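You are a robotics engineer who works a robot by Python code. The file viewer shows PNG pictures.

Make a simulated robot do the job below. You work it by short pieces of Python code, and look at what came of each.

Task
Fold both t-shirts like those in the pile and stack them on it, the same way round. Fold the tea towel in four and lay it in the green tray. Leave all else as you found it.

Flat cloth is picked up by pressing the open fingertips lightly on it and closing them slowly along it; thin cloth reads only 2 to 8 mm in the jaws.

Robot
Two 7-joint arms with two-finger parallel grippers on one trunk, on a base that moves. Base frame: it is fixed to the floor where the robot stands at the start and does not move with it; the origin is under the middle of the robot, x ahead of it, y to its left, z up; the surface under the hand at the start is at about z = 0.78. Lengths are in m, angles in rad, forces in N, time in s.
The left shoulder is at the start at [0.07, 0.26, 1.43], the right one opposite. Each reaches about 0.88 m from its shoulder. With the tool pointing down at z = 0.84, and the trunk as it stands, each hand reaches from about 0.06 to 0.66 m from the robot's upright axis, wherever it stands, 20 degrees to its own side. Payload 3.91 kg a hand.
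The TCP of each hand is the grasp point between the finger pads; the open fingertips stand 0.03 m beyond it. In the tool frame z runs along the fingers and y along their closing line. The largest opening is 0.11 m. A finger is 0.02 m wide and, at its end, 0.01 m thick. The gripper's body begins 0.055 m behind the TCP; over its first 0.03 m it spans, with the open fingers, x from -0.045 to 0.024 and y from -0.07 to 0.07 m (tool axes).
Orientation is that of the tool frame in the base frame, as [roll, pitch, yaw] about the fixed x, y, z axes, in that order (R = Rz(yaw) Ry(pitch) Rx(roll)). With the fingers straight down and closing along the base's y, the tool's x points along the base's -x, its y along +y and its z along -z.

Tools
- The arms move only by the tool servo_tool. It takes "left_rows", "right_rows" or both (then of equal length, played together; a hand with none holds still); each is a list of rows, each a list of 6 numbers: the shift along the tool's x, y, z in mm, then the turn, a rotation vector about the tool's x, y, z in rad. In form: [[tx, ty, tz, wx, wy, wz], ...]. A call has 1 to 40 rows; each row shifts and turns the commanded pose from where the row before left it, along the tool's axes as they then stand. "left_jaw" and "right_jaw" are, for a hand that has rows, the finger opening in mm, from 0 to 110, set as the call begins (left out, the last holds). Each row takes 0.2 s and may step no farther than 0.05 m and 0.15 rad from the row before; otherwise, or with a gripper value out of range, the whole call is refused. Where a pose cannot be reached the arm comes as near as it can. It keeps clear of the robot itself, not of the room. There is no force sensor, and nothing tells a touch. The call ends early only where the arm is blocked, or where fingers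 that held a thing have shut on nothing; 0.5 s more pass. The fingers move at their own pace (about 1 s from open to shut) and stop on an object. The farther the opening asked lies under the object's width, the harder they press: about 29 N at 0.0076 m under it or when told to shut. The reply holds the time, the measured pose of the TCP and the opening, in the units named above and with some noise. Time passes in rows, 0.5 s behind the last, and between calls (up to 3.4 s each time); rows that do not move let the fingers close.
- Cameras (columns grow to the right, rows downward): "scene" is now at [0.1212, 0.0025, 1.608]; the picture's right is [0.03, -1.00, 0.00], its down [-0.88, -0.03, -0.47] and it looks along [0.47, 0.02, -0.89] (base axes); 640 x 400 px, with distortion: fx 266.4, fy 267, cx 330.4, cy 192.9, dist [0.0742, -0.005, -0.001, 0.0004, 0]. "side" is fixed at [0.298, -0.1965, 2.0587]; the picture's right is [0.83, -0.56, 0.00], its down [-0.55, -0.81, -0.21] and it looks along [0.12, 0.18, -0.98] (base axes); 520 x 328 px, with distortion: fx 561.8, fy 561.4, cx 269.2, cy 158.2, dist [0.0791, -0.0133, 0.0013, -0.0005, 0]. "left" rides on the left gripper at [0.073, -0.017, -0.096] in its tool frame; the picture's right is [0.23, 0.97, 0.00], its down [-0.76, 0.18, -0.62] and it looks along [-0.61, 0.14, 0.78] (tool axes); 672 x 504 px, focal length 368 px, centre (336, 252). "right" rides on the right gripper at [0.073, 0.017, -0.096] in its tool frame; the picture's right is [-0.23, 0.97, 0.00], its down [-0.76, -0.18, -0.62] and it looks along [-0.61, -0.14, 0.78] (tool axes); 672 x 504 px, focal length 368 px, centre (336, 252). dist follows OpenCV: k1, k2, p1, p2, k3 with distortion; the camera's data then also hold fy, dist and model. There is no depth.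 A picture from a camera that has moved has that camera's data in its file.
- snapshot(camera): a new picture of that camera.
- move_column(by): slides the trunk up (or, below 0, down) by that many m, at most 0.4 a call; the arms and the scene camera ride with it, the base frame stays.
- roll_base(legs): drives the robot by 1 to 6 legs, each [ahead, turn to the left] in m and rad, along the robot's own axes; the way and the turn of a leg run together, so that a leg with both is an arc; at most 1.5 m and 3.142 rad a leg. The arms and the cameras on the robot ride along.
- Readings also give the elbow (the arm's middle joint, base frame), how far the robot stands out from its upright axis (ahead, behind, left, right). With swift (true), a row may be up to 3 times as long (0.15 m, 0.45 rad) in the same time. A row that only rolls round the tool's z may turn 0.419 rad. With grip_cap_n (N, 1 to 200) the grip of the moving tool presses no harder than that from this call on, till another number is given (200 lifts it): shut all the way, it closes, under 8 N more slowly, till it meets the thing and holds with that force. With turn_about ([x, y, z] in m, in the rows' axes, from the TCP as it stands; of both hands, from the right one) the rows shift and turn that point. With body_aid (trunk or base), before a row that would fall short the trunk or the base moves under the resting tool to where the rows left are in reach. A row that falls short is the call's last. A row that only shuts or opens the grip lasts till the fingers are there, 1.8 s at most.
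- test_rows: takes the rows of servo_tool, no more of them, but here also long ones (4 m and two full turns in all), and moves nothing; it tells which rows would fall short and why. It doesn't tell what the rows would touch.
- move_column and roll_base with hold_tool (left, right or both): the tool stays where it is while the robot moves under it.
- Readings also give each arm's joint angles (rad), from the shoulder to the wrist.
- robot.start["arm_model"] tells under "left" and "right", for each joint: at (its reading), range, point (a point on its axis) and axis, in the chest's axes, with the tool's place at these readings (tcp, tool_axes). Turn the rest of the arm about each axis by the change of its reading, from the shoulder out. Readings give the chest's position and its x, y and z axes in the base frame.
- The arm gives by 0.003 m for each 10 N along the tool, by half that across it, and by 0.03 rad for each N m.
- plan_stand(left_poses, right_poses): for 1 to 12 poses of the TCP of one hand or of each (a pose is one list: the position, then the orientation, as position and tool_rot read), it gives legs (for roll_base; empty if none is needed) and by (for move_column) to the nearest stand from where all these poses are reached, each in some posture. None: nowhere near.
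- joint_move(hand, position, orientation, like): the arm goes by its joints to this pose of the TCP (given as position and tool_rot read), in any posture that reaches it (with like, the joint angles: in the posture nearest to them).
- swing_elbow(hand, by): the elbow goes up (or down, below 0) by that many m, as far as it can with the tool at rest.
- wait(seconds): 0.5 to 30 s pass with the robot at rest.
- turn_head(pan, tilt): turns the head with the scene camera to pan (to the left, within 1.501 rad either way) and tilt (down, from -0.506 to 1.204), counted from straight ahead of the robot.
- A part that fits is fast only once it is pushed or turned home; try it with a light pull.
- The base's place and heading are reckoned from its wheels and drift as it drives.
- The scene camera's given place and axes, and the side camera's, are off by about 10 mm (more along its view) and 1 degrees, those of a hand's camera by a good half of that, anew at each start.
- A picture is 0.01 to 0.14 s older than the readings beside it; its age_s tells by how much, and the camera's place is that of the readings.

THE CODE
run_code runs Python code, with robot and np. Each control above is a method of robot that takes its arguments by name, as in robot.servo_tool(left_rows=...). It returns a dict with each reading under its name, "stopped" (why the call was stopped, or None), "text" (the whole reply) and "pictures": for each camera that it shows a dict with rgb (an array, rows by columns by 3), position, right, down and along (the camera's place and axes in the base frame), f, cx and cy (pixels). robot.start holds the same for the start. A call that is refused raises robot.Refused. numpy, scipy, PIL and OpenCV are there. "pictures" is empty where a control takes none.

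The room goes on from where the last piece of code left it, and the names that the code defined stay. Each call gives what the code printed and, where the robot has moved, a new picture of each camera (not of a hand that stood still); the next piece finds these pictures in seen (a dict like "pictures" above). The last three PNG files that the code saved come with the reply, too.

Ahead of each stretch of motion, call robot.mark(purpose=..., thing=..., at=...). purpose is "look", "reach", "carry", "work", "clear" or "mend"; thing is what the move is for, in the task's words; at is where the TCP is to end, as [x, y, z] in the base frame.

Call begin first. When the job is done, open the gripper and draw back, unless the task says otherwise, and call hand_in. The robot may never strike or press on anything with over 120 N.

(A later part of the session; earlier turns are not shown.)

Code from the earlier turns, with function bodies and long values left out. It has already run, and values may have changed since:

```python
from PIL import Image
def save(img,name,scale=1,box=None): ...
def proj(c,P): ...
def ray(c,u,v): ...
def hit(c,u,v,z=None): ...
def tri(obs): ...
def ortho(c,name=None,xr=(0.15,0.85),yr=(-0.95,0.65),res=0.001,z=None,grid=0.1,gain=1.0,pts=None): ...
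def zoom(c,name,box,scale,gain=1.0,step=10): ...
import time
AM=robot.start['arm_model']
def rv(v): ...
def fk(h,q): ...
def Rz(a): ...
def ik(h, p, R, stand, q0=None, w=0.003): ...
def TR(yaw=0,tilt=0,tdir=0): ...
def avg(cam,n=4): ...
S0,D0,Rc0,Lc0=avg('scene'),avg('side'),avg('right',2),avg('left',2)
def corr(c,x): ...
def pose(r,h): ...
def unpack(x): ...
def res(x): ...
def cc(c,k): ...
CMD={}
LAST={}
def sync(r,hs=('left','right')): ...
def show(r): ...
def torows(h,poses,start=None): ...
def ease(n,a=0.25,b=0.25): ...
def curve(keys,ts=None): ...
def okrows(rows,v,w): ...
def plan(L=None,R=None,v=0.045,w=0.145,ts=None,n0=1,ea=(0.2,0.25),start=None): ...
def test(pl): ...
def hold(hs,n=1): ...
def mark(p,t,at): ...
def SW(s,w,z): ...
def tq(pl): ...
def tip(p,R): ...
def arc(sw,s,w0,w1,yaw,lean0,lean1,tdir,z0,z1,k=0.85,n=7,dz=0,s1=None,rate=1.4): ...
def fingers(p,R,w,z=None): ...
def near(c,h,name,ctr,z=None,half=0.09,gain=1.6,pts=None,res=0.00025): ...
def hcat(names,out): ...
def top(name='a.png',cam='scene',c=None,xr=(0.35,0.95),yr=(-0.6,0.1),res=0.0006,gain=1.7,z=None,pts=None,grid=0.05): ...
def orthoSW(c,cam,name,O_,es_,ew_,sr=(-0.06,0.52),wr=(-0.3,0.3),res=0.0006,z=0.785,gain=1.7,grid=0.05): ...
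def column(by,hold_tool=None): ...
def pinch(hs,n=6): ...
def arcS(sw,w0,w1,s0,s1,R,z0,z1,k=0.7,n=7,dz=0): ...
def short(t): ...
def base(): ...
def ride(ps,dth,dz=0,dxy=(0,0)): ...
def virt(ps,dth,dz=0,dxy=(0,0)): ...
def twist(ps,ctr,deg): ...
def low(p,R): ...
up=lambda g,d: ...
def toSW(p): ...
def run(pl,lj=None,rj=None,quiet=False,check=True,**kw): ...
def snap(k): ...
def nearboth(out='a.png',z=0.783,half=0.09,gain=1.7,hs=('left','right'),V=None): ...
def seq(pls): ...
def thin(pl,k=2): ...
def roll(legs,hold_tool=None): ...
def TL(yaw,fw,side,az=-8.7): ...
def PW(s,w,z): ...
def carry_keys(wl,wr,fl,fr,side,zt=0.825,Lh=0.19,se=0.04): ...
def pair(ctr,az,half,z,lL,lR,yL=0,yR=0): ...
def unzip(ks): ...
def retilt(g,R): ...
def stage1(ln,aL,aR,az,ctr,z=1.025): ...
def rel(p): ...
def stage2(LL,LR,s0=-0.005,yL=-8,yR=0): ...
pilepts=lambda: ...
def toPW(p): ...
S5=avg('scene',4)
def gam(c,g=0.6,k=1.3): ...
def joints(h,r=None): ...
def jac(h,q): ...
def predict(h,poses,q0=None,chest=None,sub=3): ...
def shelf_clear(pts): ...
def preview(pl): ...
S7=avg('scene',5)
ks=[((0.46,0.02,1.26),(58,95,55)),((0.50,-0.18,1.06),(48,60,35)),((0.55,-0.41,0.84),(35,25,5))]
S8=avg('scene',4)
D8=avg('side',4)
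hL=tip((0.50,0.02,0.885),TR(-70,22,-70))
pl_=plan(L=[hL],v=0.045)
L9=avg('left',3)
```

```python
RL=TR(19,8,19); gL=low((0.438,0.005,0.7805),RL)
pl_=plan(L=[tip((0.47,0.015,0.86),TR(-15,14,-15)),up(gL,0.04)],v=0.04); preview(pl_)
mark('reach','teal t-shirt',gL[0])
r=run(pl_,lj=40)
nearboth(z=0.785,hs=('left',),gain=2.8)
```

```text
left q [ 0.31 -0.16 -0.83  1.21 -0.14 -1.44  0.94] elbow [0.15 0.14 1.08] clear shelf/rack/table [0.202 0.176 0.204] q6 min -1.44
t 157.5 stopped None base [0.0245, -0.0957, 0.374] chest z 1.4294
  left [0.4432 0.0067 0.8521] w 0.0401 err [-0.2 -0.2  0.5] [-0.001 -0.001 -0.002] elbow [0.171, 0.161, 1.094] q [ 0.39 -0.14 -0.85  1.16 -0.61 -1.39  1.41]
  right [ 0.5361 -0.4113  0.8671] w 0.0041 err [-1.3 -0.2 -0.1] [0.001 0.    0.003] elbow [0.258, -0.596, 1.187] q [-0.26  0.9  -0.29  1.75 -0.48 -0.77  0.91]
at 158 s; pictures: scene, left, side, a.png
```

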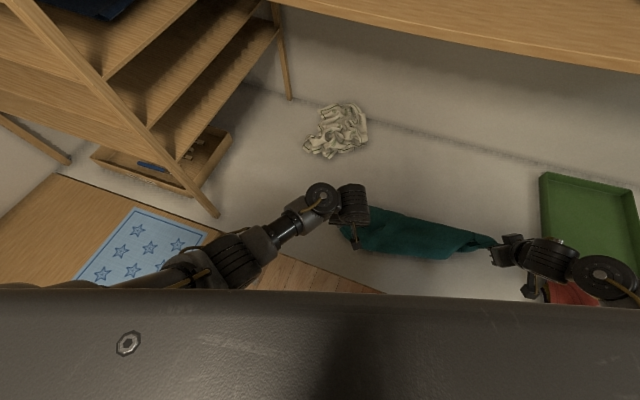

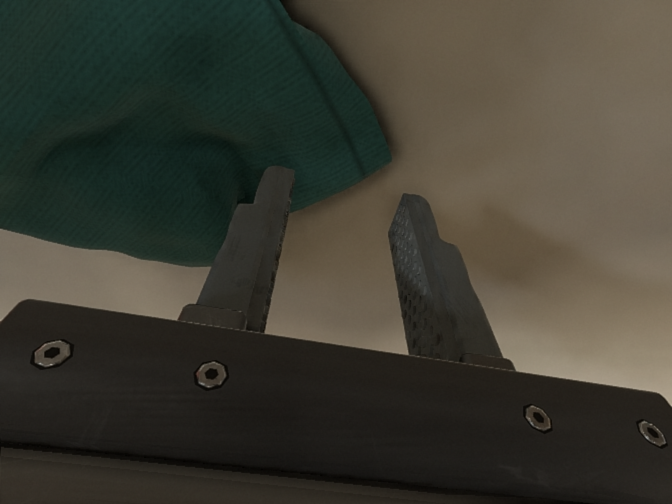

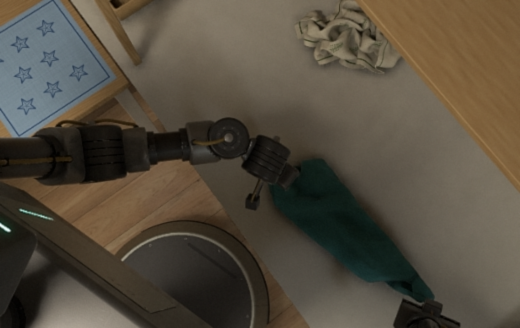

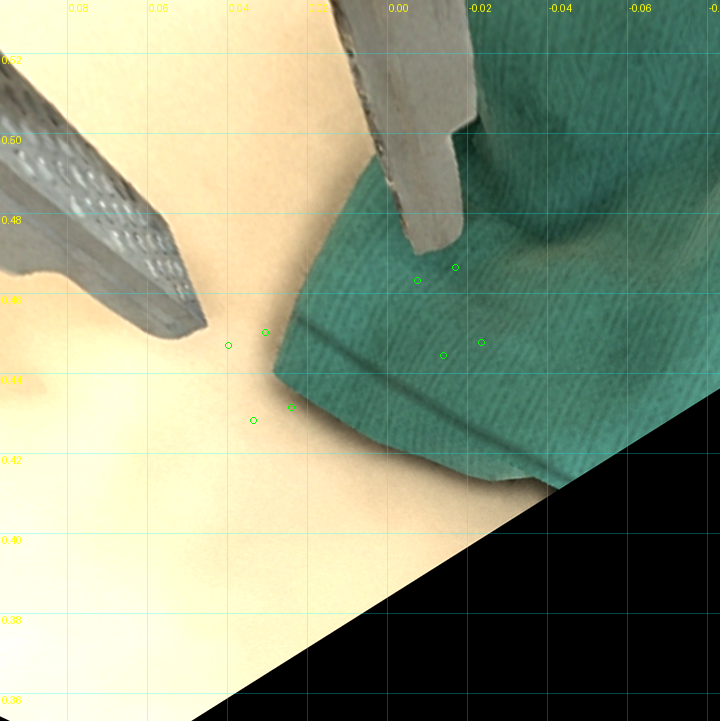

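```python
gL=(gL[0]+[-0.001,0.003,0],RL)
r=run(plan(L=[gL],n0=4,ea=(0.1,0.7)))
mark('work','teal t-shirt',gL[0])
r=pinch(['left'],6)
kL=[tip((0.43,0.06,0.95),TR(15,40,10)),tip((0.44,0.15,1.15),TR(5,65,0))]
kR=[tip((0.52,-0.365,0.97),TR(32,42,12)),tip((0.49,-0.285,1.15),TR(30,65,25))]
pl_=plan(L=kL,R=kR,v=0.045,ts=[0,0.45,1]); preview(pl_); print(len(pl_['left']),short(tq(pl_)))
```

```text
t 158.8 stopped None base [0.0245, -0.0957, 0.374] chest z 1.4294
  left [0.4423 0.0101 0.8129] w 0.0399 err [-0.1  0.2  1.3] [-0.001 -0.001 -0.002] elbow [0.179, 0.164, 1.099] q [ 0.43 -0.13 -0.95  1.01 -0.51 -1.24  1.39]
  right [ 0.536  -0.4113  0.8672] w 0.0041 err [-1.4 -0.2  0. ] [0.001 0.    0.003] elbow [0.258, -0.596, 1.188] q [-0.26  0.9  -0.29  1.75 -0.48 -0.77  0.91]
slow [0.0039]
t 163.1 stopped None base [0.0245, -0.0957, 0.374] chest z 1.4293
  left [0.4422 0.0099 0.813 ] w 0.0032 err [-0.2  0.   1.4] [-0.006 -0.    -0.001] elbow [0.179, 0.164, 1.098] q [ 0.42 -0.13 -0.94  1.01 -0.51 -1.24  1.39]
  right [ 0.536  -0.4114  0.8672] w 0.0041 err [-1.4 -0.3  0. ] [0.001 0.    0.003] elbow [0.258, -0.596, 1.187] q [-0.26  0.9  -0.29  1.75 -0.48 -0.77  0.91]
  left q [ 1.47  0.4  -2.08  2.42 -0.65 -1.61  2.64] elbow [0.28 0.41 1.38] clear shelf/rack/table [ 0.248 -0.026  0.172] q6 min -1.61
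  right q [-0.77  0.42  0.51  2.48 -0.46 -0.49  0.69] elbow [ 0.04 -0.55  1.17] clear shelf/rack/table [0.235 0.664 0.209] q6 min -0.88
12 right: row 9, 10, 11, 12 (row 9: joint 4 at its end (1 is at the shoulder); short by 0.017 m and 0.035 rad; the last pose is in reach with the trunk moved by -0.45 m; )
at 163 s; pictures: scene, left, side
```

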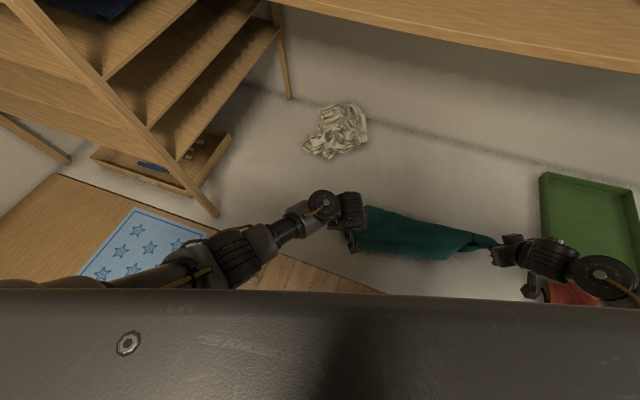

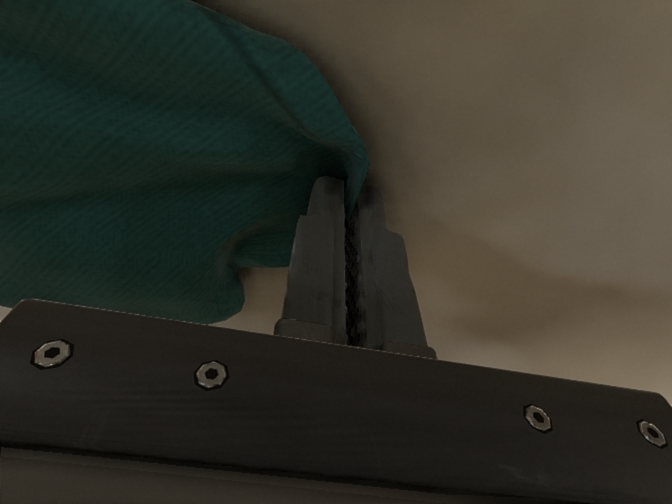

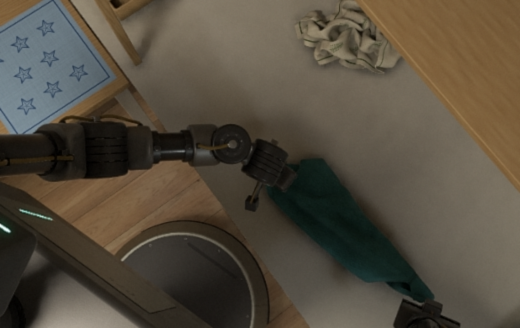

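```python
from scipy.optimize import minimize
def _rod(a,t):
    K=np.array([[0,-a[2],a[1]],[a[2],0,-a[0]],[-a[1],a[0],0]]); return np.eye(3)+np.sin(t)*K+(1-np.cos(t))*(K@K)
_M={}
for h in AM:
    ax=np.array(AM[h]['axis']); ax/=np.linalg.norm(ax,axis=1)[:,None]
    K=np.array([[[0,-a[2],a[1]],[a[2],0,-a[0]],[-a[1],a[0],0]] for a in ax])
    _M[h]=(ax,np.array(AM[h]['point']),np.array(AM[h]['at']),K,K@K,np.array(AM[h]['tcp']),np.array(AM[h]['tool_axes']).T,np.array(AM[h]['range']))
def jac(h,q):
    ax,pt,at,K,K2,tcp,TA,rg=_M[h]; d=q-at
    Ri=np.eye(3)+np.sin(d)[:,None,None]*K+(1-np.cos(d))[:,None,None]*K2
    ti=pt-np.einsum('ijk,ik->ij',Ri,pt); R=np.eye(3); t=np.zeros(3); pts=np.empty((7,3)); W=np.empty((7,3))
    for i in range(7):
        pts[i]=R@pt[i]+t; W[i]=R@ax[i]; t=t+R@ti[i]; R=R@Ri[i]
    p=R@tcp+t; D=p-pts
    J=np.array([W[:,1]*D[:,2]-W[:,2]*D[:,1],W[:,2]*D[:,0]-W[:,0]*D[:,2],W[:,0]*D[:,1]-W[:,1]*D[:,0],W[:,0],W[:,1],W[:,2]])
    return p,R@TA,pts,J
def predict(h,poses,q0=None,its=4,full=False):
    B=np.array(LAST['chest axes']).T; o=np.array(LAST['chest position']); rg=_M[h][7]
    q=np.array(LAST[h+'_joint angles'] if q0 is None else q0,float); out=[]
    for P_,R_ in poses:
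        pl_,Rl_=B.T@(P_-o),B.T@R_
        for it in range(40):
            p,R,pts,J=jac(h,q); E=Rl_@R.T
            e=np.r_[pl_-p,0.5*np.array([E[2,1]-E[1,2],E[0,2]-E[2,0],E[1,0]-E[0,1]])]
            n=np.linalg.norm(e)
            if n<2e-3 or (it>=8 and n<0.08): break
            e=e*min(1,0.06/n); free=np.ones(7)
            for k in range(3):
                Jf=J*free; dq=Jf.T@np.linalg.solve(Jf@Jf.T+1e-4*np.eye(6),e)
                bad=((q+dq<rg[:,0]+0.03)|(q+dq>rg[:,1]-0.03))&(free>0)
                if not bad.any(): break
                free[bad]=0
            q=np.clip(q+dq,rg[:,0]+0.03,rg[:,1]-0.03)
        out.append((q.copy(),pts@B.T+o,n))
    return out
def badness(h,o):
    rg=_M[h][7]; c=0; sg=1 if h=='left' else -1
    B=np.array(LAST['chest axes']).T; og=np.array(LAST['chest position'])
    for q,pts,n in o:
        m=np.minimum(q-rg[:,0],rg[:,1]-q); c+=20*np.sum(np.maximum(0,np.array([.2,.15,.5,.1,.25,.35,.3])-m)**2)+200*max(0,n-0.003)
        c+=600*np.sum(np.maximum(0,np.array([0.06,0.06,0.05])-shelf_clear(pts))**2)
        w=B.T@(pts[5]-og); c+=200*max(0,0.27-w[0])**2*(abs(w[1])<0.3)
    q=o[-1][0]
    return c/len(o)*5+0.15*(q[2]+0.3)**2+0.15*q[4]**2
def optR(h,tips,Rs,ts=None,wt=None,n=10,fev=350,start=None,q0=None):
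    """keep the tips, vary the orientations near Rs (weights wt; inf = fixed)"""
    wt=np.ones(len(tips))*0.3 if wt is None else np.array(wt,float); fr=[i for i in range(len(tips)) if np.isfinite(wt[i])]
    def keys(x):
        X=np.zeros((len(tips),3)); X[fr]=x.reshape(-1,3); return [tip(p,rv(d)@R) for p,R,d in zip(tips,Rs,X)]
    def f(x):
        ps_=curve([start or CMD[h]]+keys(x),ts)(np.linspace(0,1,n+1)[1:])
        return badness(h,predict(h,ps_,q0))+sum(wt[i]*np.sum(d**2) for i,d in zip(fr,x.reshape(-1,3)))
    x0=np.zeros(3*len(fr)); s=minimize(f,x0,method='Nelder-Mead',options=dict(maxfev=fev,initial_simplex=np.vstack([x0,np.eye(len(x0))*0.3])))
    ks=keys(s.x); print(h,'cost',round(f(x0),2),'->',round(s.fun,2),'fingers',[np.round(k[1][:,2],2) for k in ks]); return ks
t0=time.time()
tL=[(0.45,0.05,0.95),(0.49,0.11,1.14)]; tR=[(0.53,-0.38,0.97),(0.54,-0.325,1.14)]
kL=optR('left',tL,[TR(15,40,0),TR(5,65,-10)],ts=[0,0.45,1]); kR=optR('right',tR,[TR(32,40,12),TR(30,55,25)],ts=[0,0.45,1])
pl_=plan(L=kL,R=kR,v=0.045,ts=[0,0.45,1]); preview(pl_); print(time.time()-t0,len(pl_['left']),short(tq(pl_)))
```

```text
left cost 13.99 -> 0.01 fingers [array([ 0.65, -0.  , -0.76]), array([ 0.81, -0.12, -0.58])]
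right cost 4.51 -> 0.07 fingers [array([ 0.66,  0.12, -0.75]), array([ 0.81,  0.48, -0.32])]
  left q [ 0.04 -0.32 -0.25  2.24 -0.2  -1.45  0.08] elbow [0.08 0.07 1.07] clear shelf/rack/table [0.236 0.082 0.172] q6 min -1.45
  right q [-0.91  0.98  0.2   2.43  0.21 -0.4   0.76] elbow [ 0.17 -0.66  1.28] clear shelf/rack/table [0.224 0.664 0.209] q6 min -0.86
3.137127161026001 12 every row is in reach
at 163 s; pictures: scene, side
```

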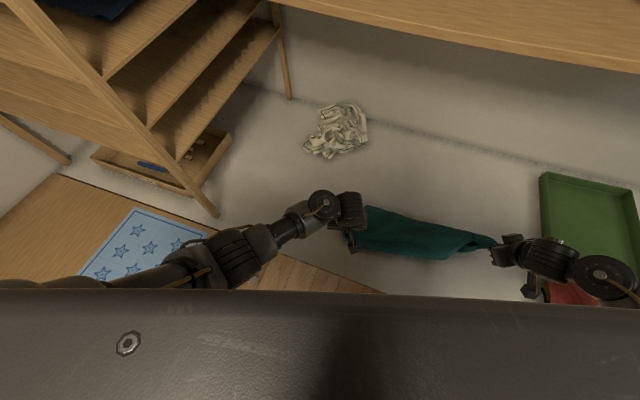

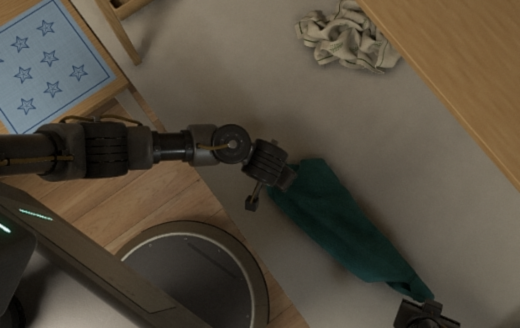

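```python
mark('work','teal t-shirt',kL[-1][0])
r=run(pl_)
S9=avg('scene',4); zoom(gam(S9,0.8,1.8),'a.png',(290,90,540,290),5,1,10)
```

```text
STOPPED clock: 167.5
left_position: [0.4603, 0.1065, 1.1391]
left_tool_rot: [-2.807, 0.883, -2.855]
left_grip_width: 0.0032
left_joint angles: [1.054, 0.344, -1.33, 2.211, -1.391, -1.227, 2.782]
left_elbow: [0.257, 0.382, 1.254]
right_position: [0.5147, -0.3445, 1.1339]
right_tool_rot: [-2.984, 1.185, -2.456]
right_grip_width: 0.0041
right_joint angles: [-0.906, 0.983, 0.188, 2.416, 0.188, -0.436, 0.752]
right_elbow: [0.166, -0.661, 1.278]
left joints allow a turn about the tool's z of: [6.283, -0.349]
right joints allow a turn about the tool's z of: [2.269, -3.84]
trunk travel left (down, up): [-0.938, 0.002]
robot x, y, heading: [0.0246, -0.0956, 0.374]
stands out: [0.51, 0.28, 0.43, 0.66]
chest position: [0.0236, -0.0965, 1.4283]
chest axes: [[0.9313, 0.3642, -0.0004], [-0.3642, 0.9313, 0.0005], [0.0006, -0.0003, 1.0]]
head pan, tilt: [0.033, 1.087]
stopped in row 12 (left hand): the arm was blocked; the commanded pose is now the measured one
t 167.5 stopped stopped in row 12 (left hand): the arm was blocked; the commanded pose is now the measured one base [0.0246, -0.0956, 0.374] chest z 1.4283
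  left [0.4603 0.1065 1.1391] w 0.0032 err [ -5.5  -7.2 -18.2] [0.003 0.028 0.015] elbow [0.257, 0.382, 1.254] q [ 1.05  0.34 -1.33  2.21 -1.39 -1.23  2.78]
  right [ 0.5147 -0.3445  1.1339] w 0.0041 err [ -0.9  -5.  -15.8] [-0.042  0.035 -0.013] elbow [0.166, -0.661, 1.278] q [-0.91  0.98  0.19  2.42  0.19 -0.44  0.75]
Traceback (most recent call last):
  File "code90", line 3, in <module>
    r=run(pl_)
  File "code37", line 14, in run
    print('STOPPED',r['text']); show(r); sync(r,list(pl)); raise RuntimeError('stopped')
                                                           ^^^^^^^^^^^^^^^^^^^^^^^^^^^^^
RuntimeError: stopped
at 168 s; pictures: scene, right, left, side
```

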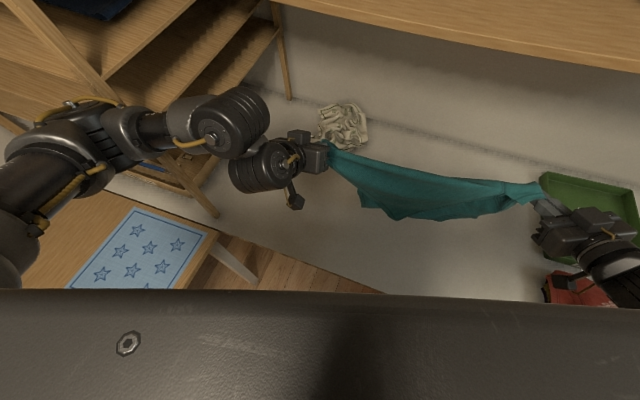

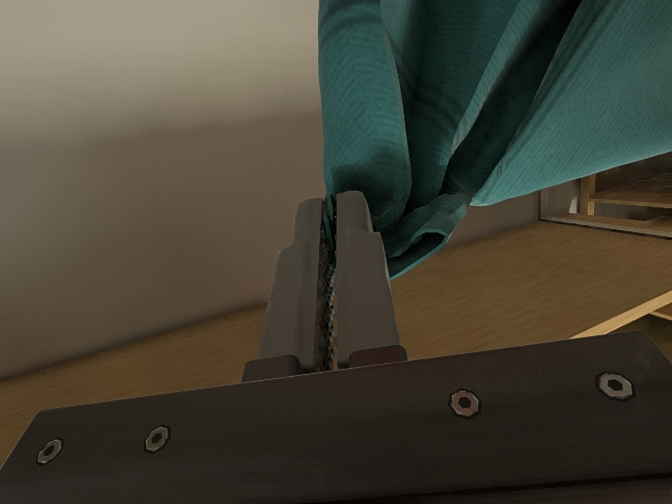

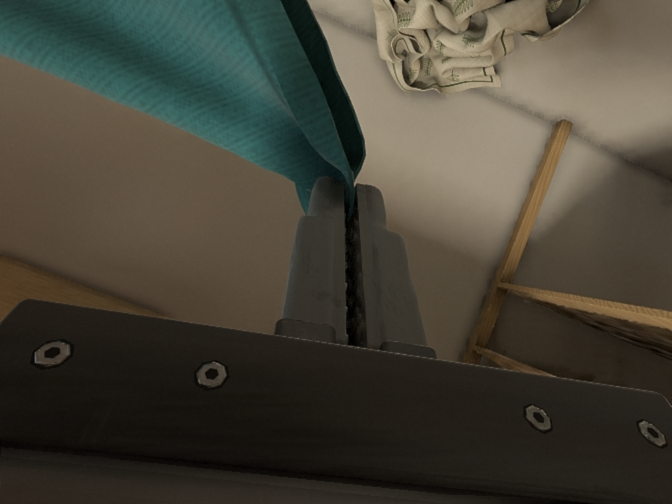

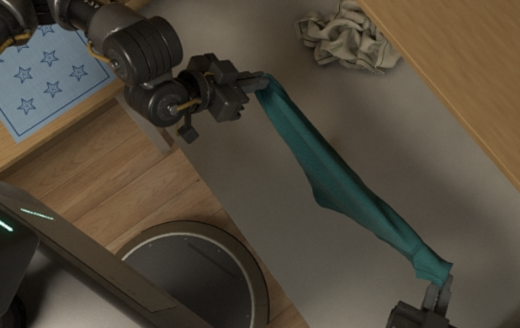

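```python
LAST.update(robot.snapshot(camera='scene')); print(joints('left')[1:6])
mark('mend','teal t-shirt',CMD['left'][0])
r=robot.swing_elbow(hand='left',by=-0.17); print(r['stopped']); show(r); print(joints('left')[1:6])
S9=avg('scene',4)
a=S5['rgb'].astype(float); b=S9['rgb'].astype(float)
d=np.clip(128+3*(b*a.mean()/b.mean()-a),0,255).astype(np.uint8)
save(np.hstack([S9['rgb'][:300,:330],d[:300,:330]]),'a.png',2.4)
zoom(gam(S9,0.8,1.8),'b.png',(310,120,560,250),6,1,10)
```

```text
[[-0.0061  0.1712  1.4285]
 [ 0.0665  0.2406  1.3757]
 [ 0.2578  0.381   1.2538]
 [ 0.3298  0.167   1.3159]
 [ 0.3096  0.1268  1.2528]]
None
t 169.5 stopped None base [0.0245, -0.0957, 0.374] chest z 1.4286
  left [0.459  0.1065 1.1389] w 0.0032 err [-1.3  0.  -0.2] [-0.001  0.002 -0.003] elbow [0.25, 0.376, 1.237] q [ 1.    0.34 -1.25  2.21 -1.45 -1.23  2.76]
  right [ 0.5141 -0.3443  1.1342] w 0.0041 err [-0.6  0.2  0.3] [-0.    -0.    -0.001] elbow [0.165, -0.661, 1.278] q [-0.91  0.98  0.19  2.42  0.19 -0.44  0.75]
[[-0.0067  0.1714  1.4287]
 [ 0.0635  0.2389  1.3703]
 [ 0.2499  0.3754  1.237 ]
 [ 0.3288  0.1692  1.3149]
 [ 0.3085  0.1275  1.2528]]
at 170 s; pictures: scene, side, a.png, b.png
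```

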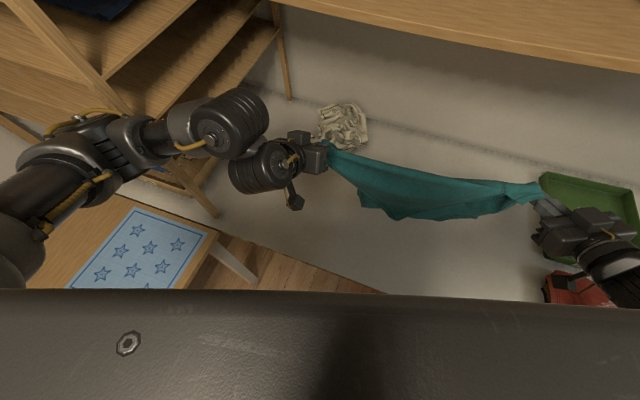

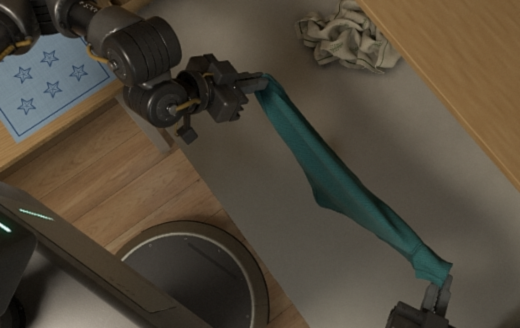

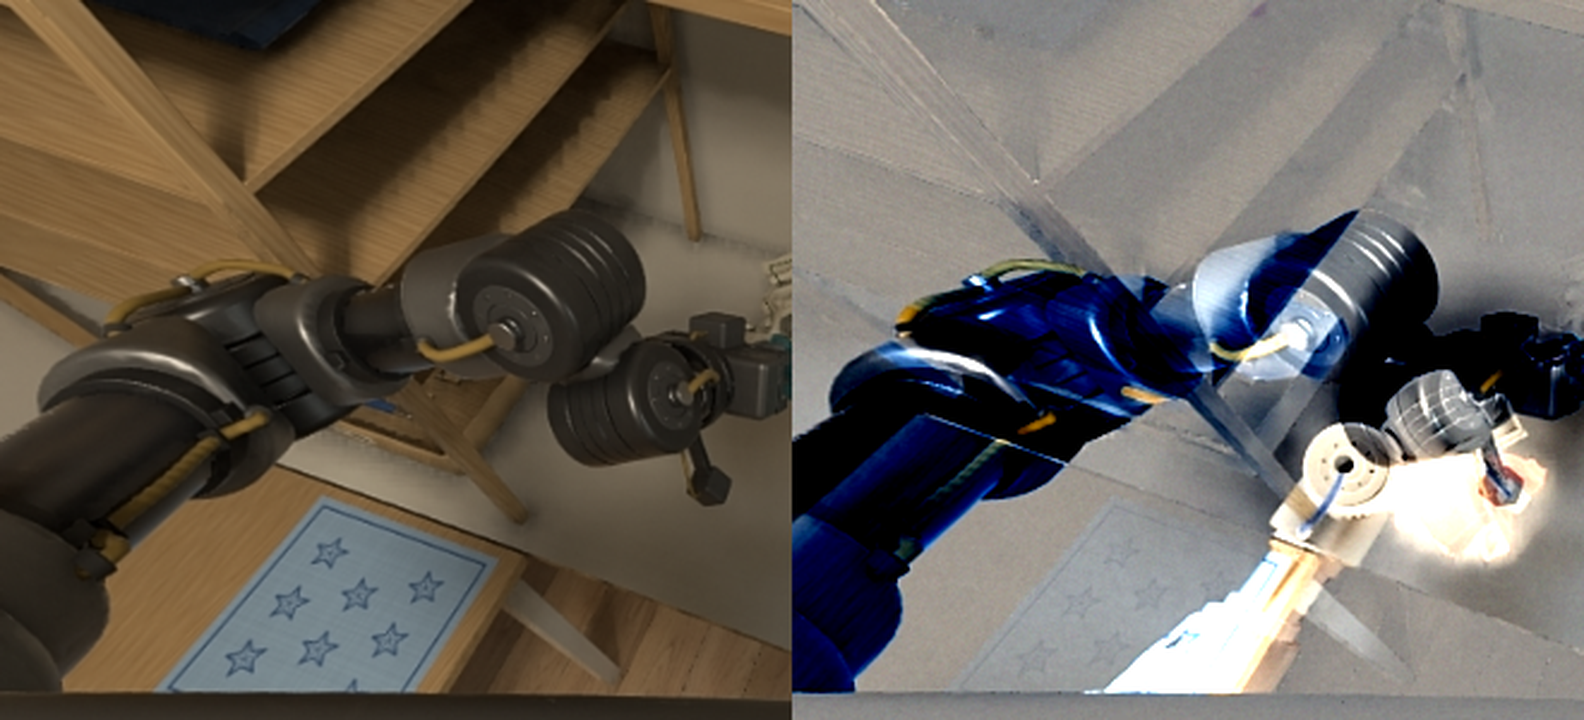

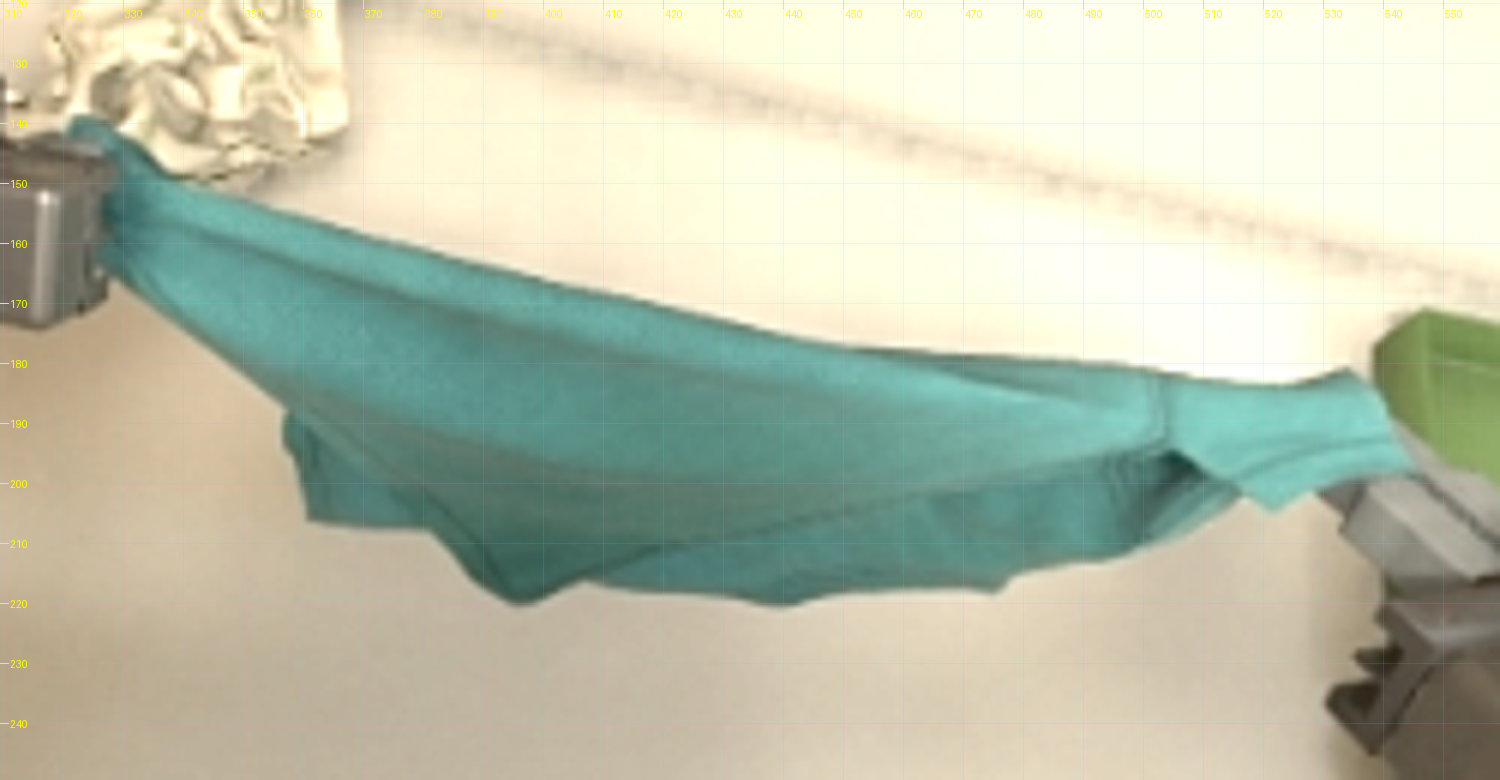

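```python
mark('mend','teal t-shirt',(0.37,-0.05,1.14))
r=roll([[-0.13,-0.26]])
print(joints('left')[1:6])
S10=avg('scene',4); zoom(gam(S10,0.8,1.8),'b.png',(310,120,560,250),6,1,10)
for h in CMD: print(h,CMD[h][0]+0.03*CMD[h][1][:,2],CMD[h][1][:,2],CMD[h][1][:,1])
```

```text
t 171.8 stopped None base [-0.1034, -0.1306, 0.102] chest z 1.4286
  left [ 0.3717 -0.0486  1.1382] w 0.0032 err [0. 0. 0.] [0. 0. 0.] elbow [0.24, 0.267, 1.237] q [ 0.99  0.34 -1.25  2.21 -1.44 -1.24  2.75]
  right [ 0.3037 -0.4981  1.134 ] w 0.0039 err [0. 0. 0.] [0. 0. 0.] elbow [-0.118, -0.71, 1.279] q [-0.91  0.98  0.19  2.42  0.19 -0.44  0.75]
[[-0.0598  0.1385  1.4286]
 [ 0.0256  0.1847  1.3699]
 [ 0.2413  0.2664  1.236 ]
 [ 0.2629  0.0467  1.314 ]
 [ 0.232   0.0113  1.2524]]
left [ 0.3937 -0.0581  1.1202] [ 0.7334 -0.3179 -0.6009] [ 0.2393  0.9481 -0.2096]
right [ 0.3307 -0.4914  1.1228] [ 0.9002  0.2239 -0.3736] [-0.2638  0.9628 -0.0586]
at 172 s; pictures: scene, right, left, side, b.png
```

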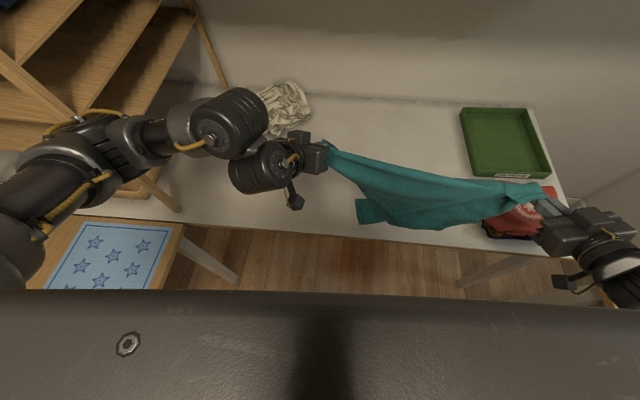

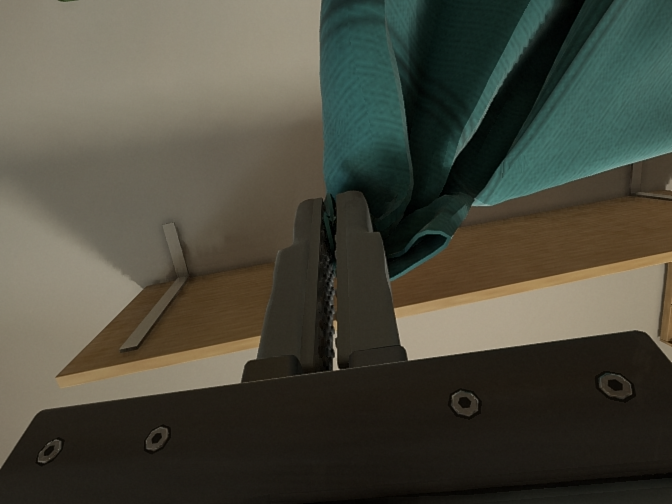

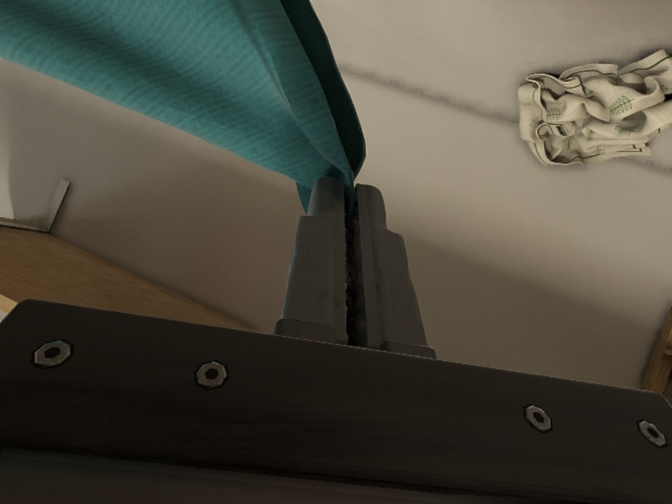

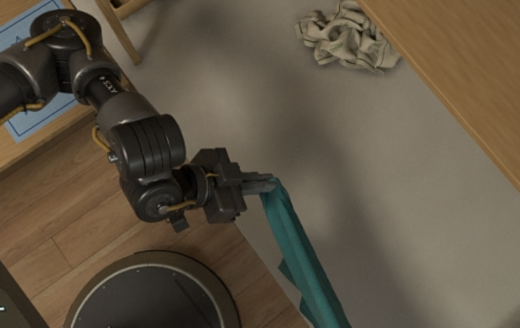

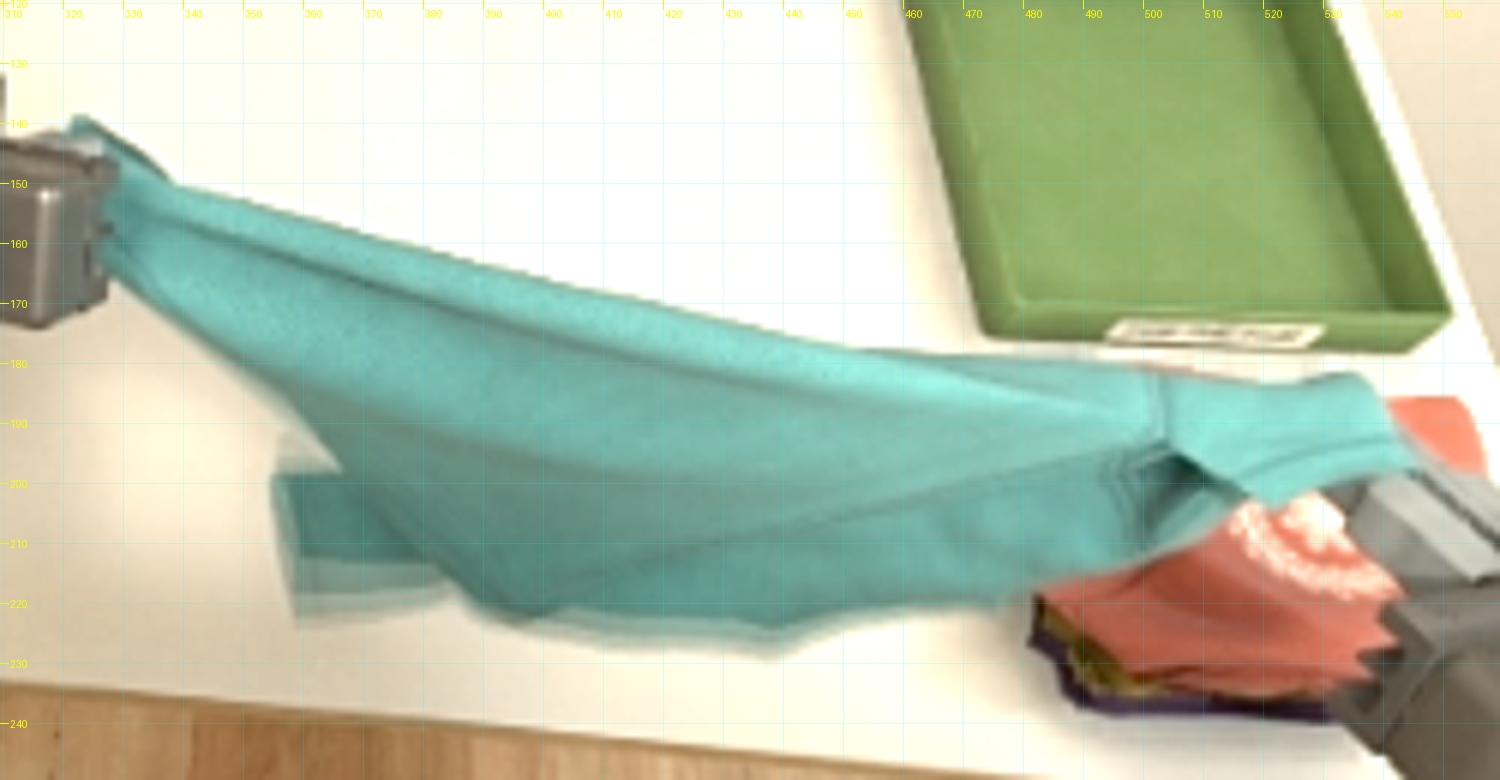

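```python
a=avg('scene',3); b=avg('side',3)
zoom(gam(a),'a.png',(0,0,640,400),2,step=50)
zoom(gam(b),'b.png',(0,0,520,328),2.4,step=50)
l=snap('left'); r=snap('right')
Image.fromarray(np.hstack([gam(l)['rgb'],gam(r)['rgb']])).save('c.png')
print({k:v for k,v in LAST.items() if k not in('pictures','text')})
```

```text
{'stopped': None, 'clock': 171.8, 'left_position': [0.3717, -0.0486, 1.1382], 'left_tool_rot': [-2.806, 0.881, -3.126], 'left_grip_width': 0.0032, 'left_joint angles': [0.993, 0.335, -1.248, 2.21, -1.443, -1.236, 2.749], 'left_elbow': [0.24, 0.267, 1.237], 'right_position': [0.3037, -0.4981, 1.134], 'right_tool_rot': [-2.986, 1.183, -2.73], 'right_grip_width': 0.0039, 'right_joint angles': [-0.908, 0.983, 0.19, 2.416, 0.188, -0.436, 0.754], 'right_elbow': [-0.118, -0.71, 1.279], 'trunk travel left (down, up)': [-0.939, 0.001], 'robot x, y, heading': [-0.1034, -0.1306, 0.102], 'stands out': [0.51, 0.28, 0.43, 0.66], 'chest position': [-0.1028, -0.1274, 1.4286], 'chest axes': [[0.9948, 0.1018, -0.0015], [-0.1018, 0.9948, 0.0002], [0.0015, 0.0, 1.0]], 'head pan, tilt': [0.033, 1.087], "left joints allow a turn about the tool's z of": [6.283, -0.349], "right joints allow a turn about the tool's z of": [2.269, -3.84], 'right hand out of reach, approached as far as the arm can': "row 2 (row 2: the arm would meet the robot's body; short by 0.006 m and 0.0 rad)", 'stopped in row 12 (left hand)': 'the arm was blocked; the commanded pose is now the measured one', 'taken': '', 'left hand out of reach, approached as far as the arm can': 'row 1'}
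at 175 s; pictures: a.png, b.png, c.png
```

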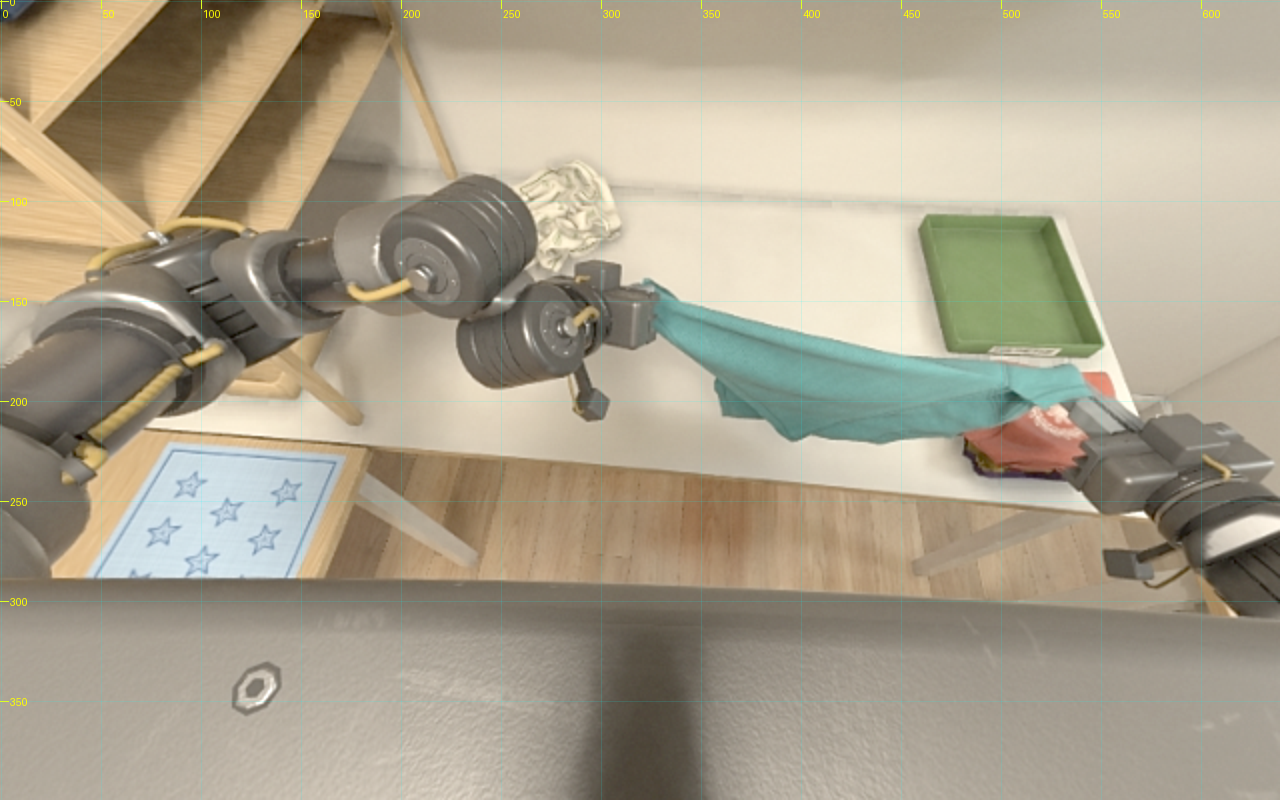

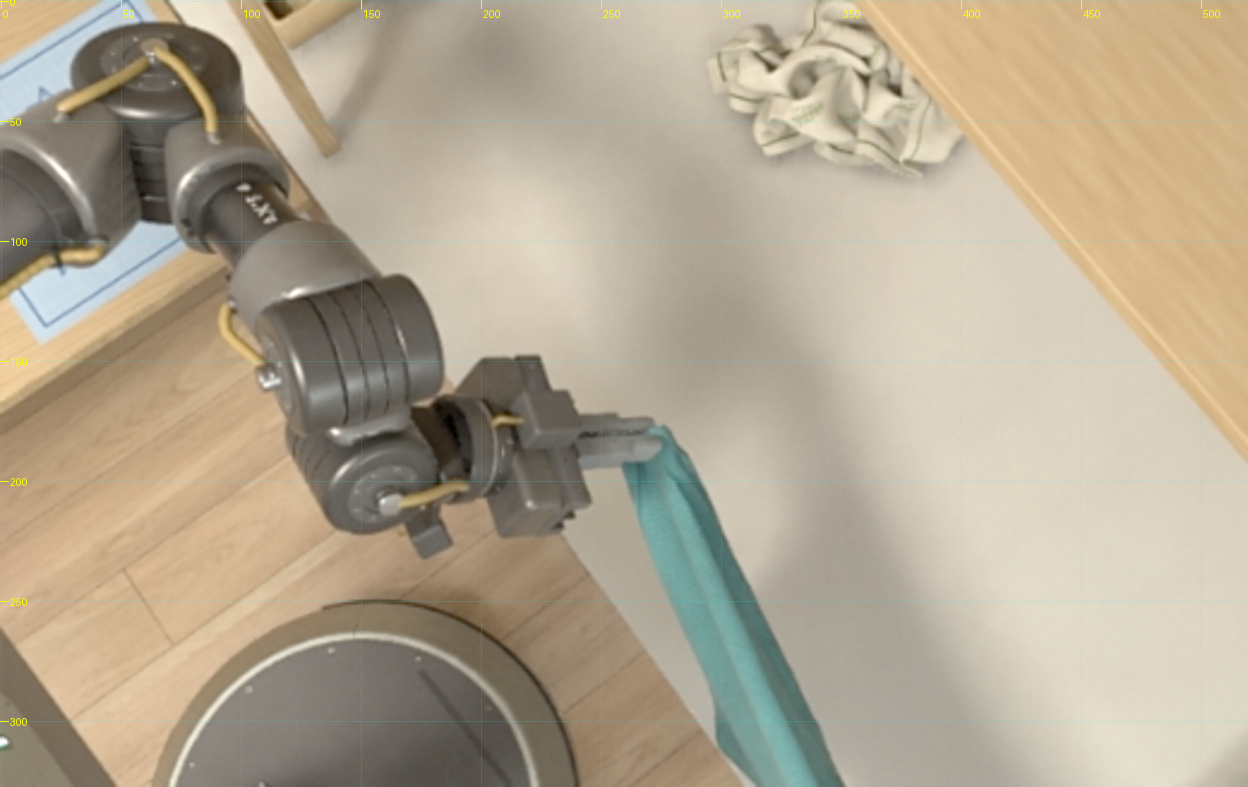

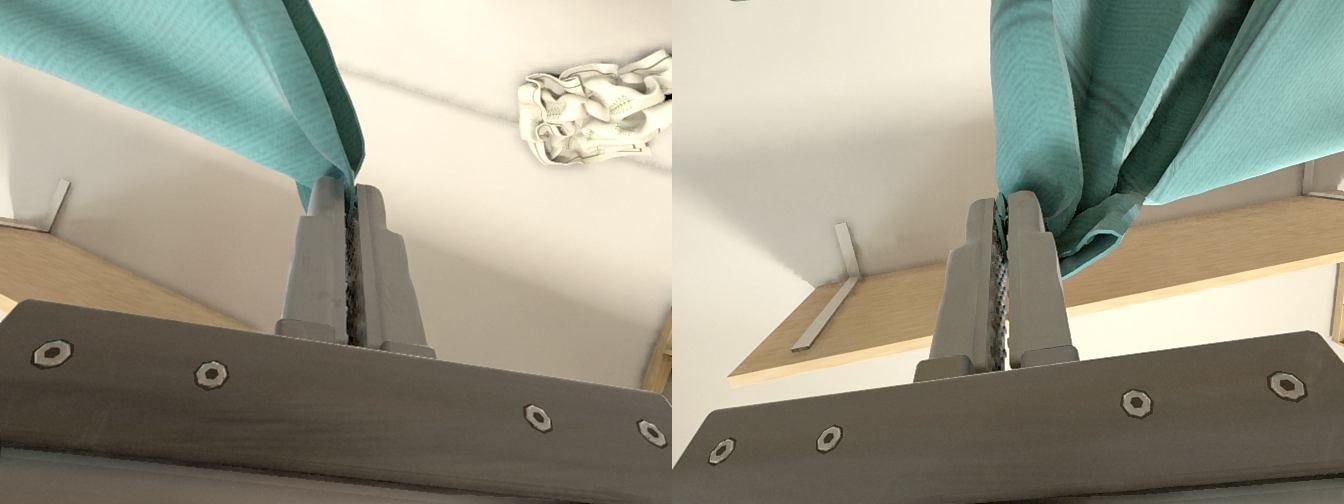

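```python
a=avg('scene',6)
zoom(gam(a,0.9,1.25),'a.png',(310,125,570,250),5.5,step=20)
r=avg('right',3); l=avg('left',3)
im=np.hstack([gam(l,0.8,1.3)['rgb'][:260,:420][::-1,::-1],gam(r,0.8,1.3)['rgb'][:260,280:][::-1,::-1]])
Image.fromarray(im).resize((im.shape[1]*2,im.shape[0]*2),Image.BICUBIC).save('b.png')
zoom(gam(S0 if 'rgb' in S0 else S0['scene'],0.9,1.2),'c.png',(0,0,640,400),2,step=50)
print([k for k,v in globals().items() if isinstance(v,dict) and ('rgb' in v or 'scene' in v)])
```

```text
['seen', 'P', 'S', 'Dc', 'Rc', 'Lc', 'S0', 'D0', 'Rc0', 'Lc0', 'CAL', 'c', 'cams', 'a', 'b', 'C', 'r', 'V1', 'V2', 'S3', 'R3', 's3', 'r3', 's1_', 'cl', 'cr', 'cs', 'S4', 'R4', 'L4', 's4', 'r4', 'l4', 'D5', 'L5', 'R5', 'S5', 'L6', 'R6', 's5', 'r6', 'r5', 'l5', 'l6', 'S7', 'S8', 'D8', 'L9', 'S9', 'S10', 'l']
at 175 s; pictures: a.png, b.png, c.png
```

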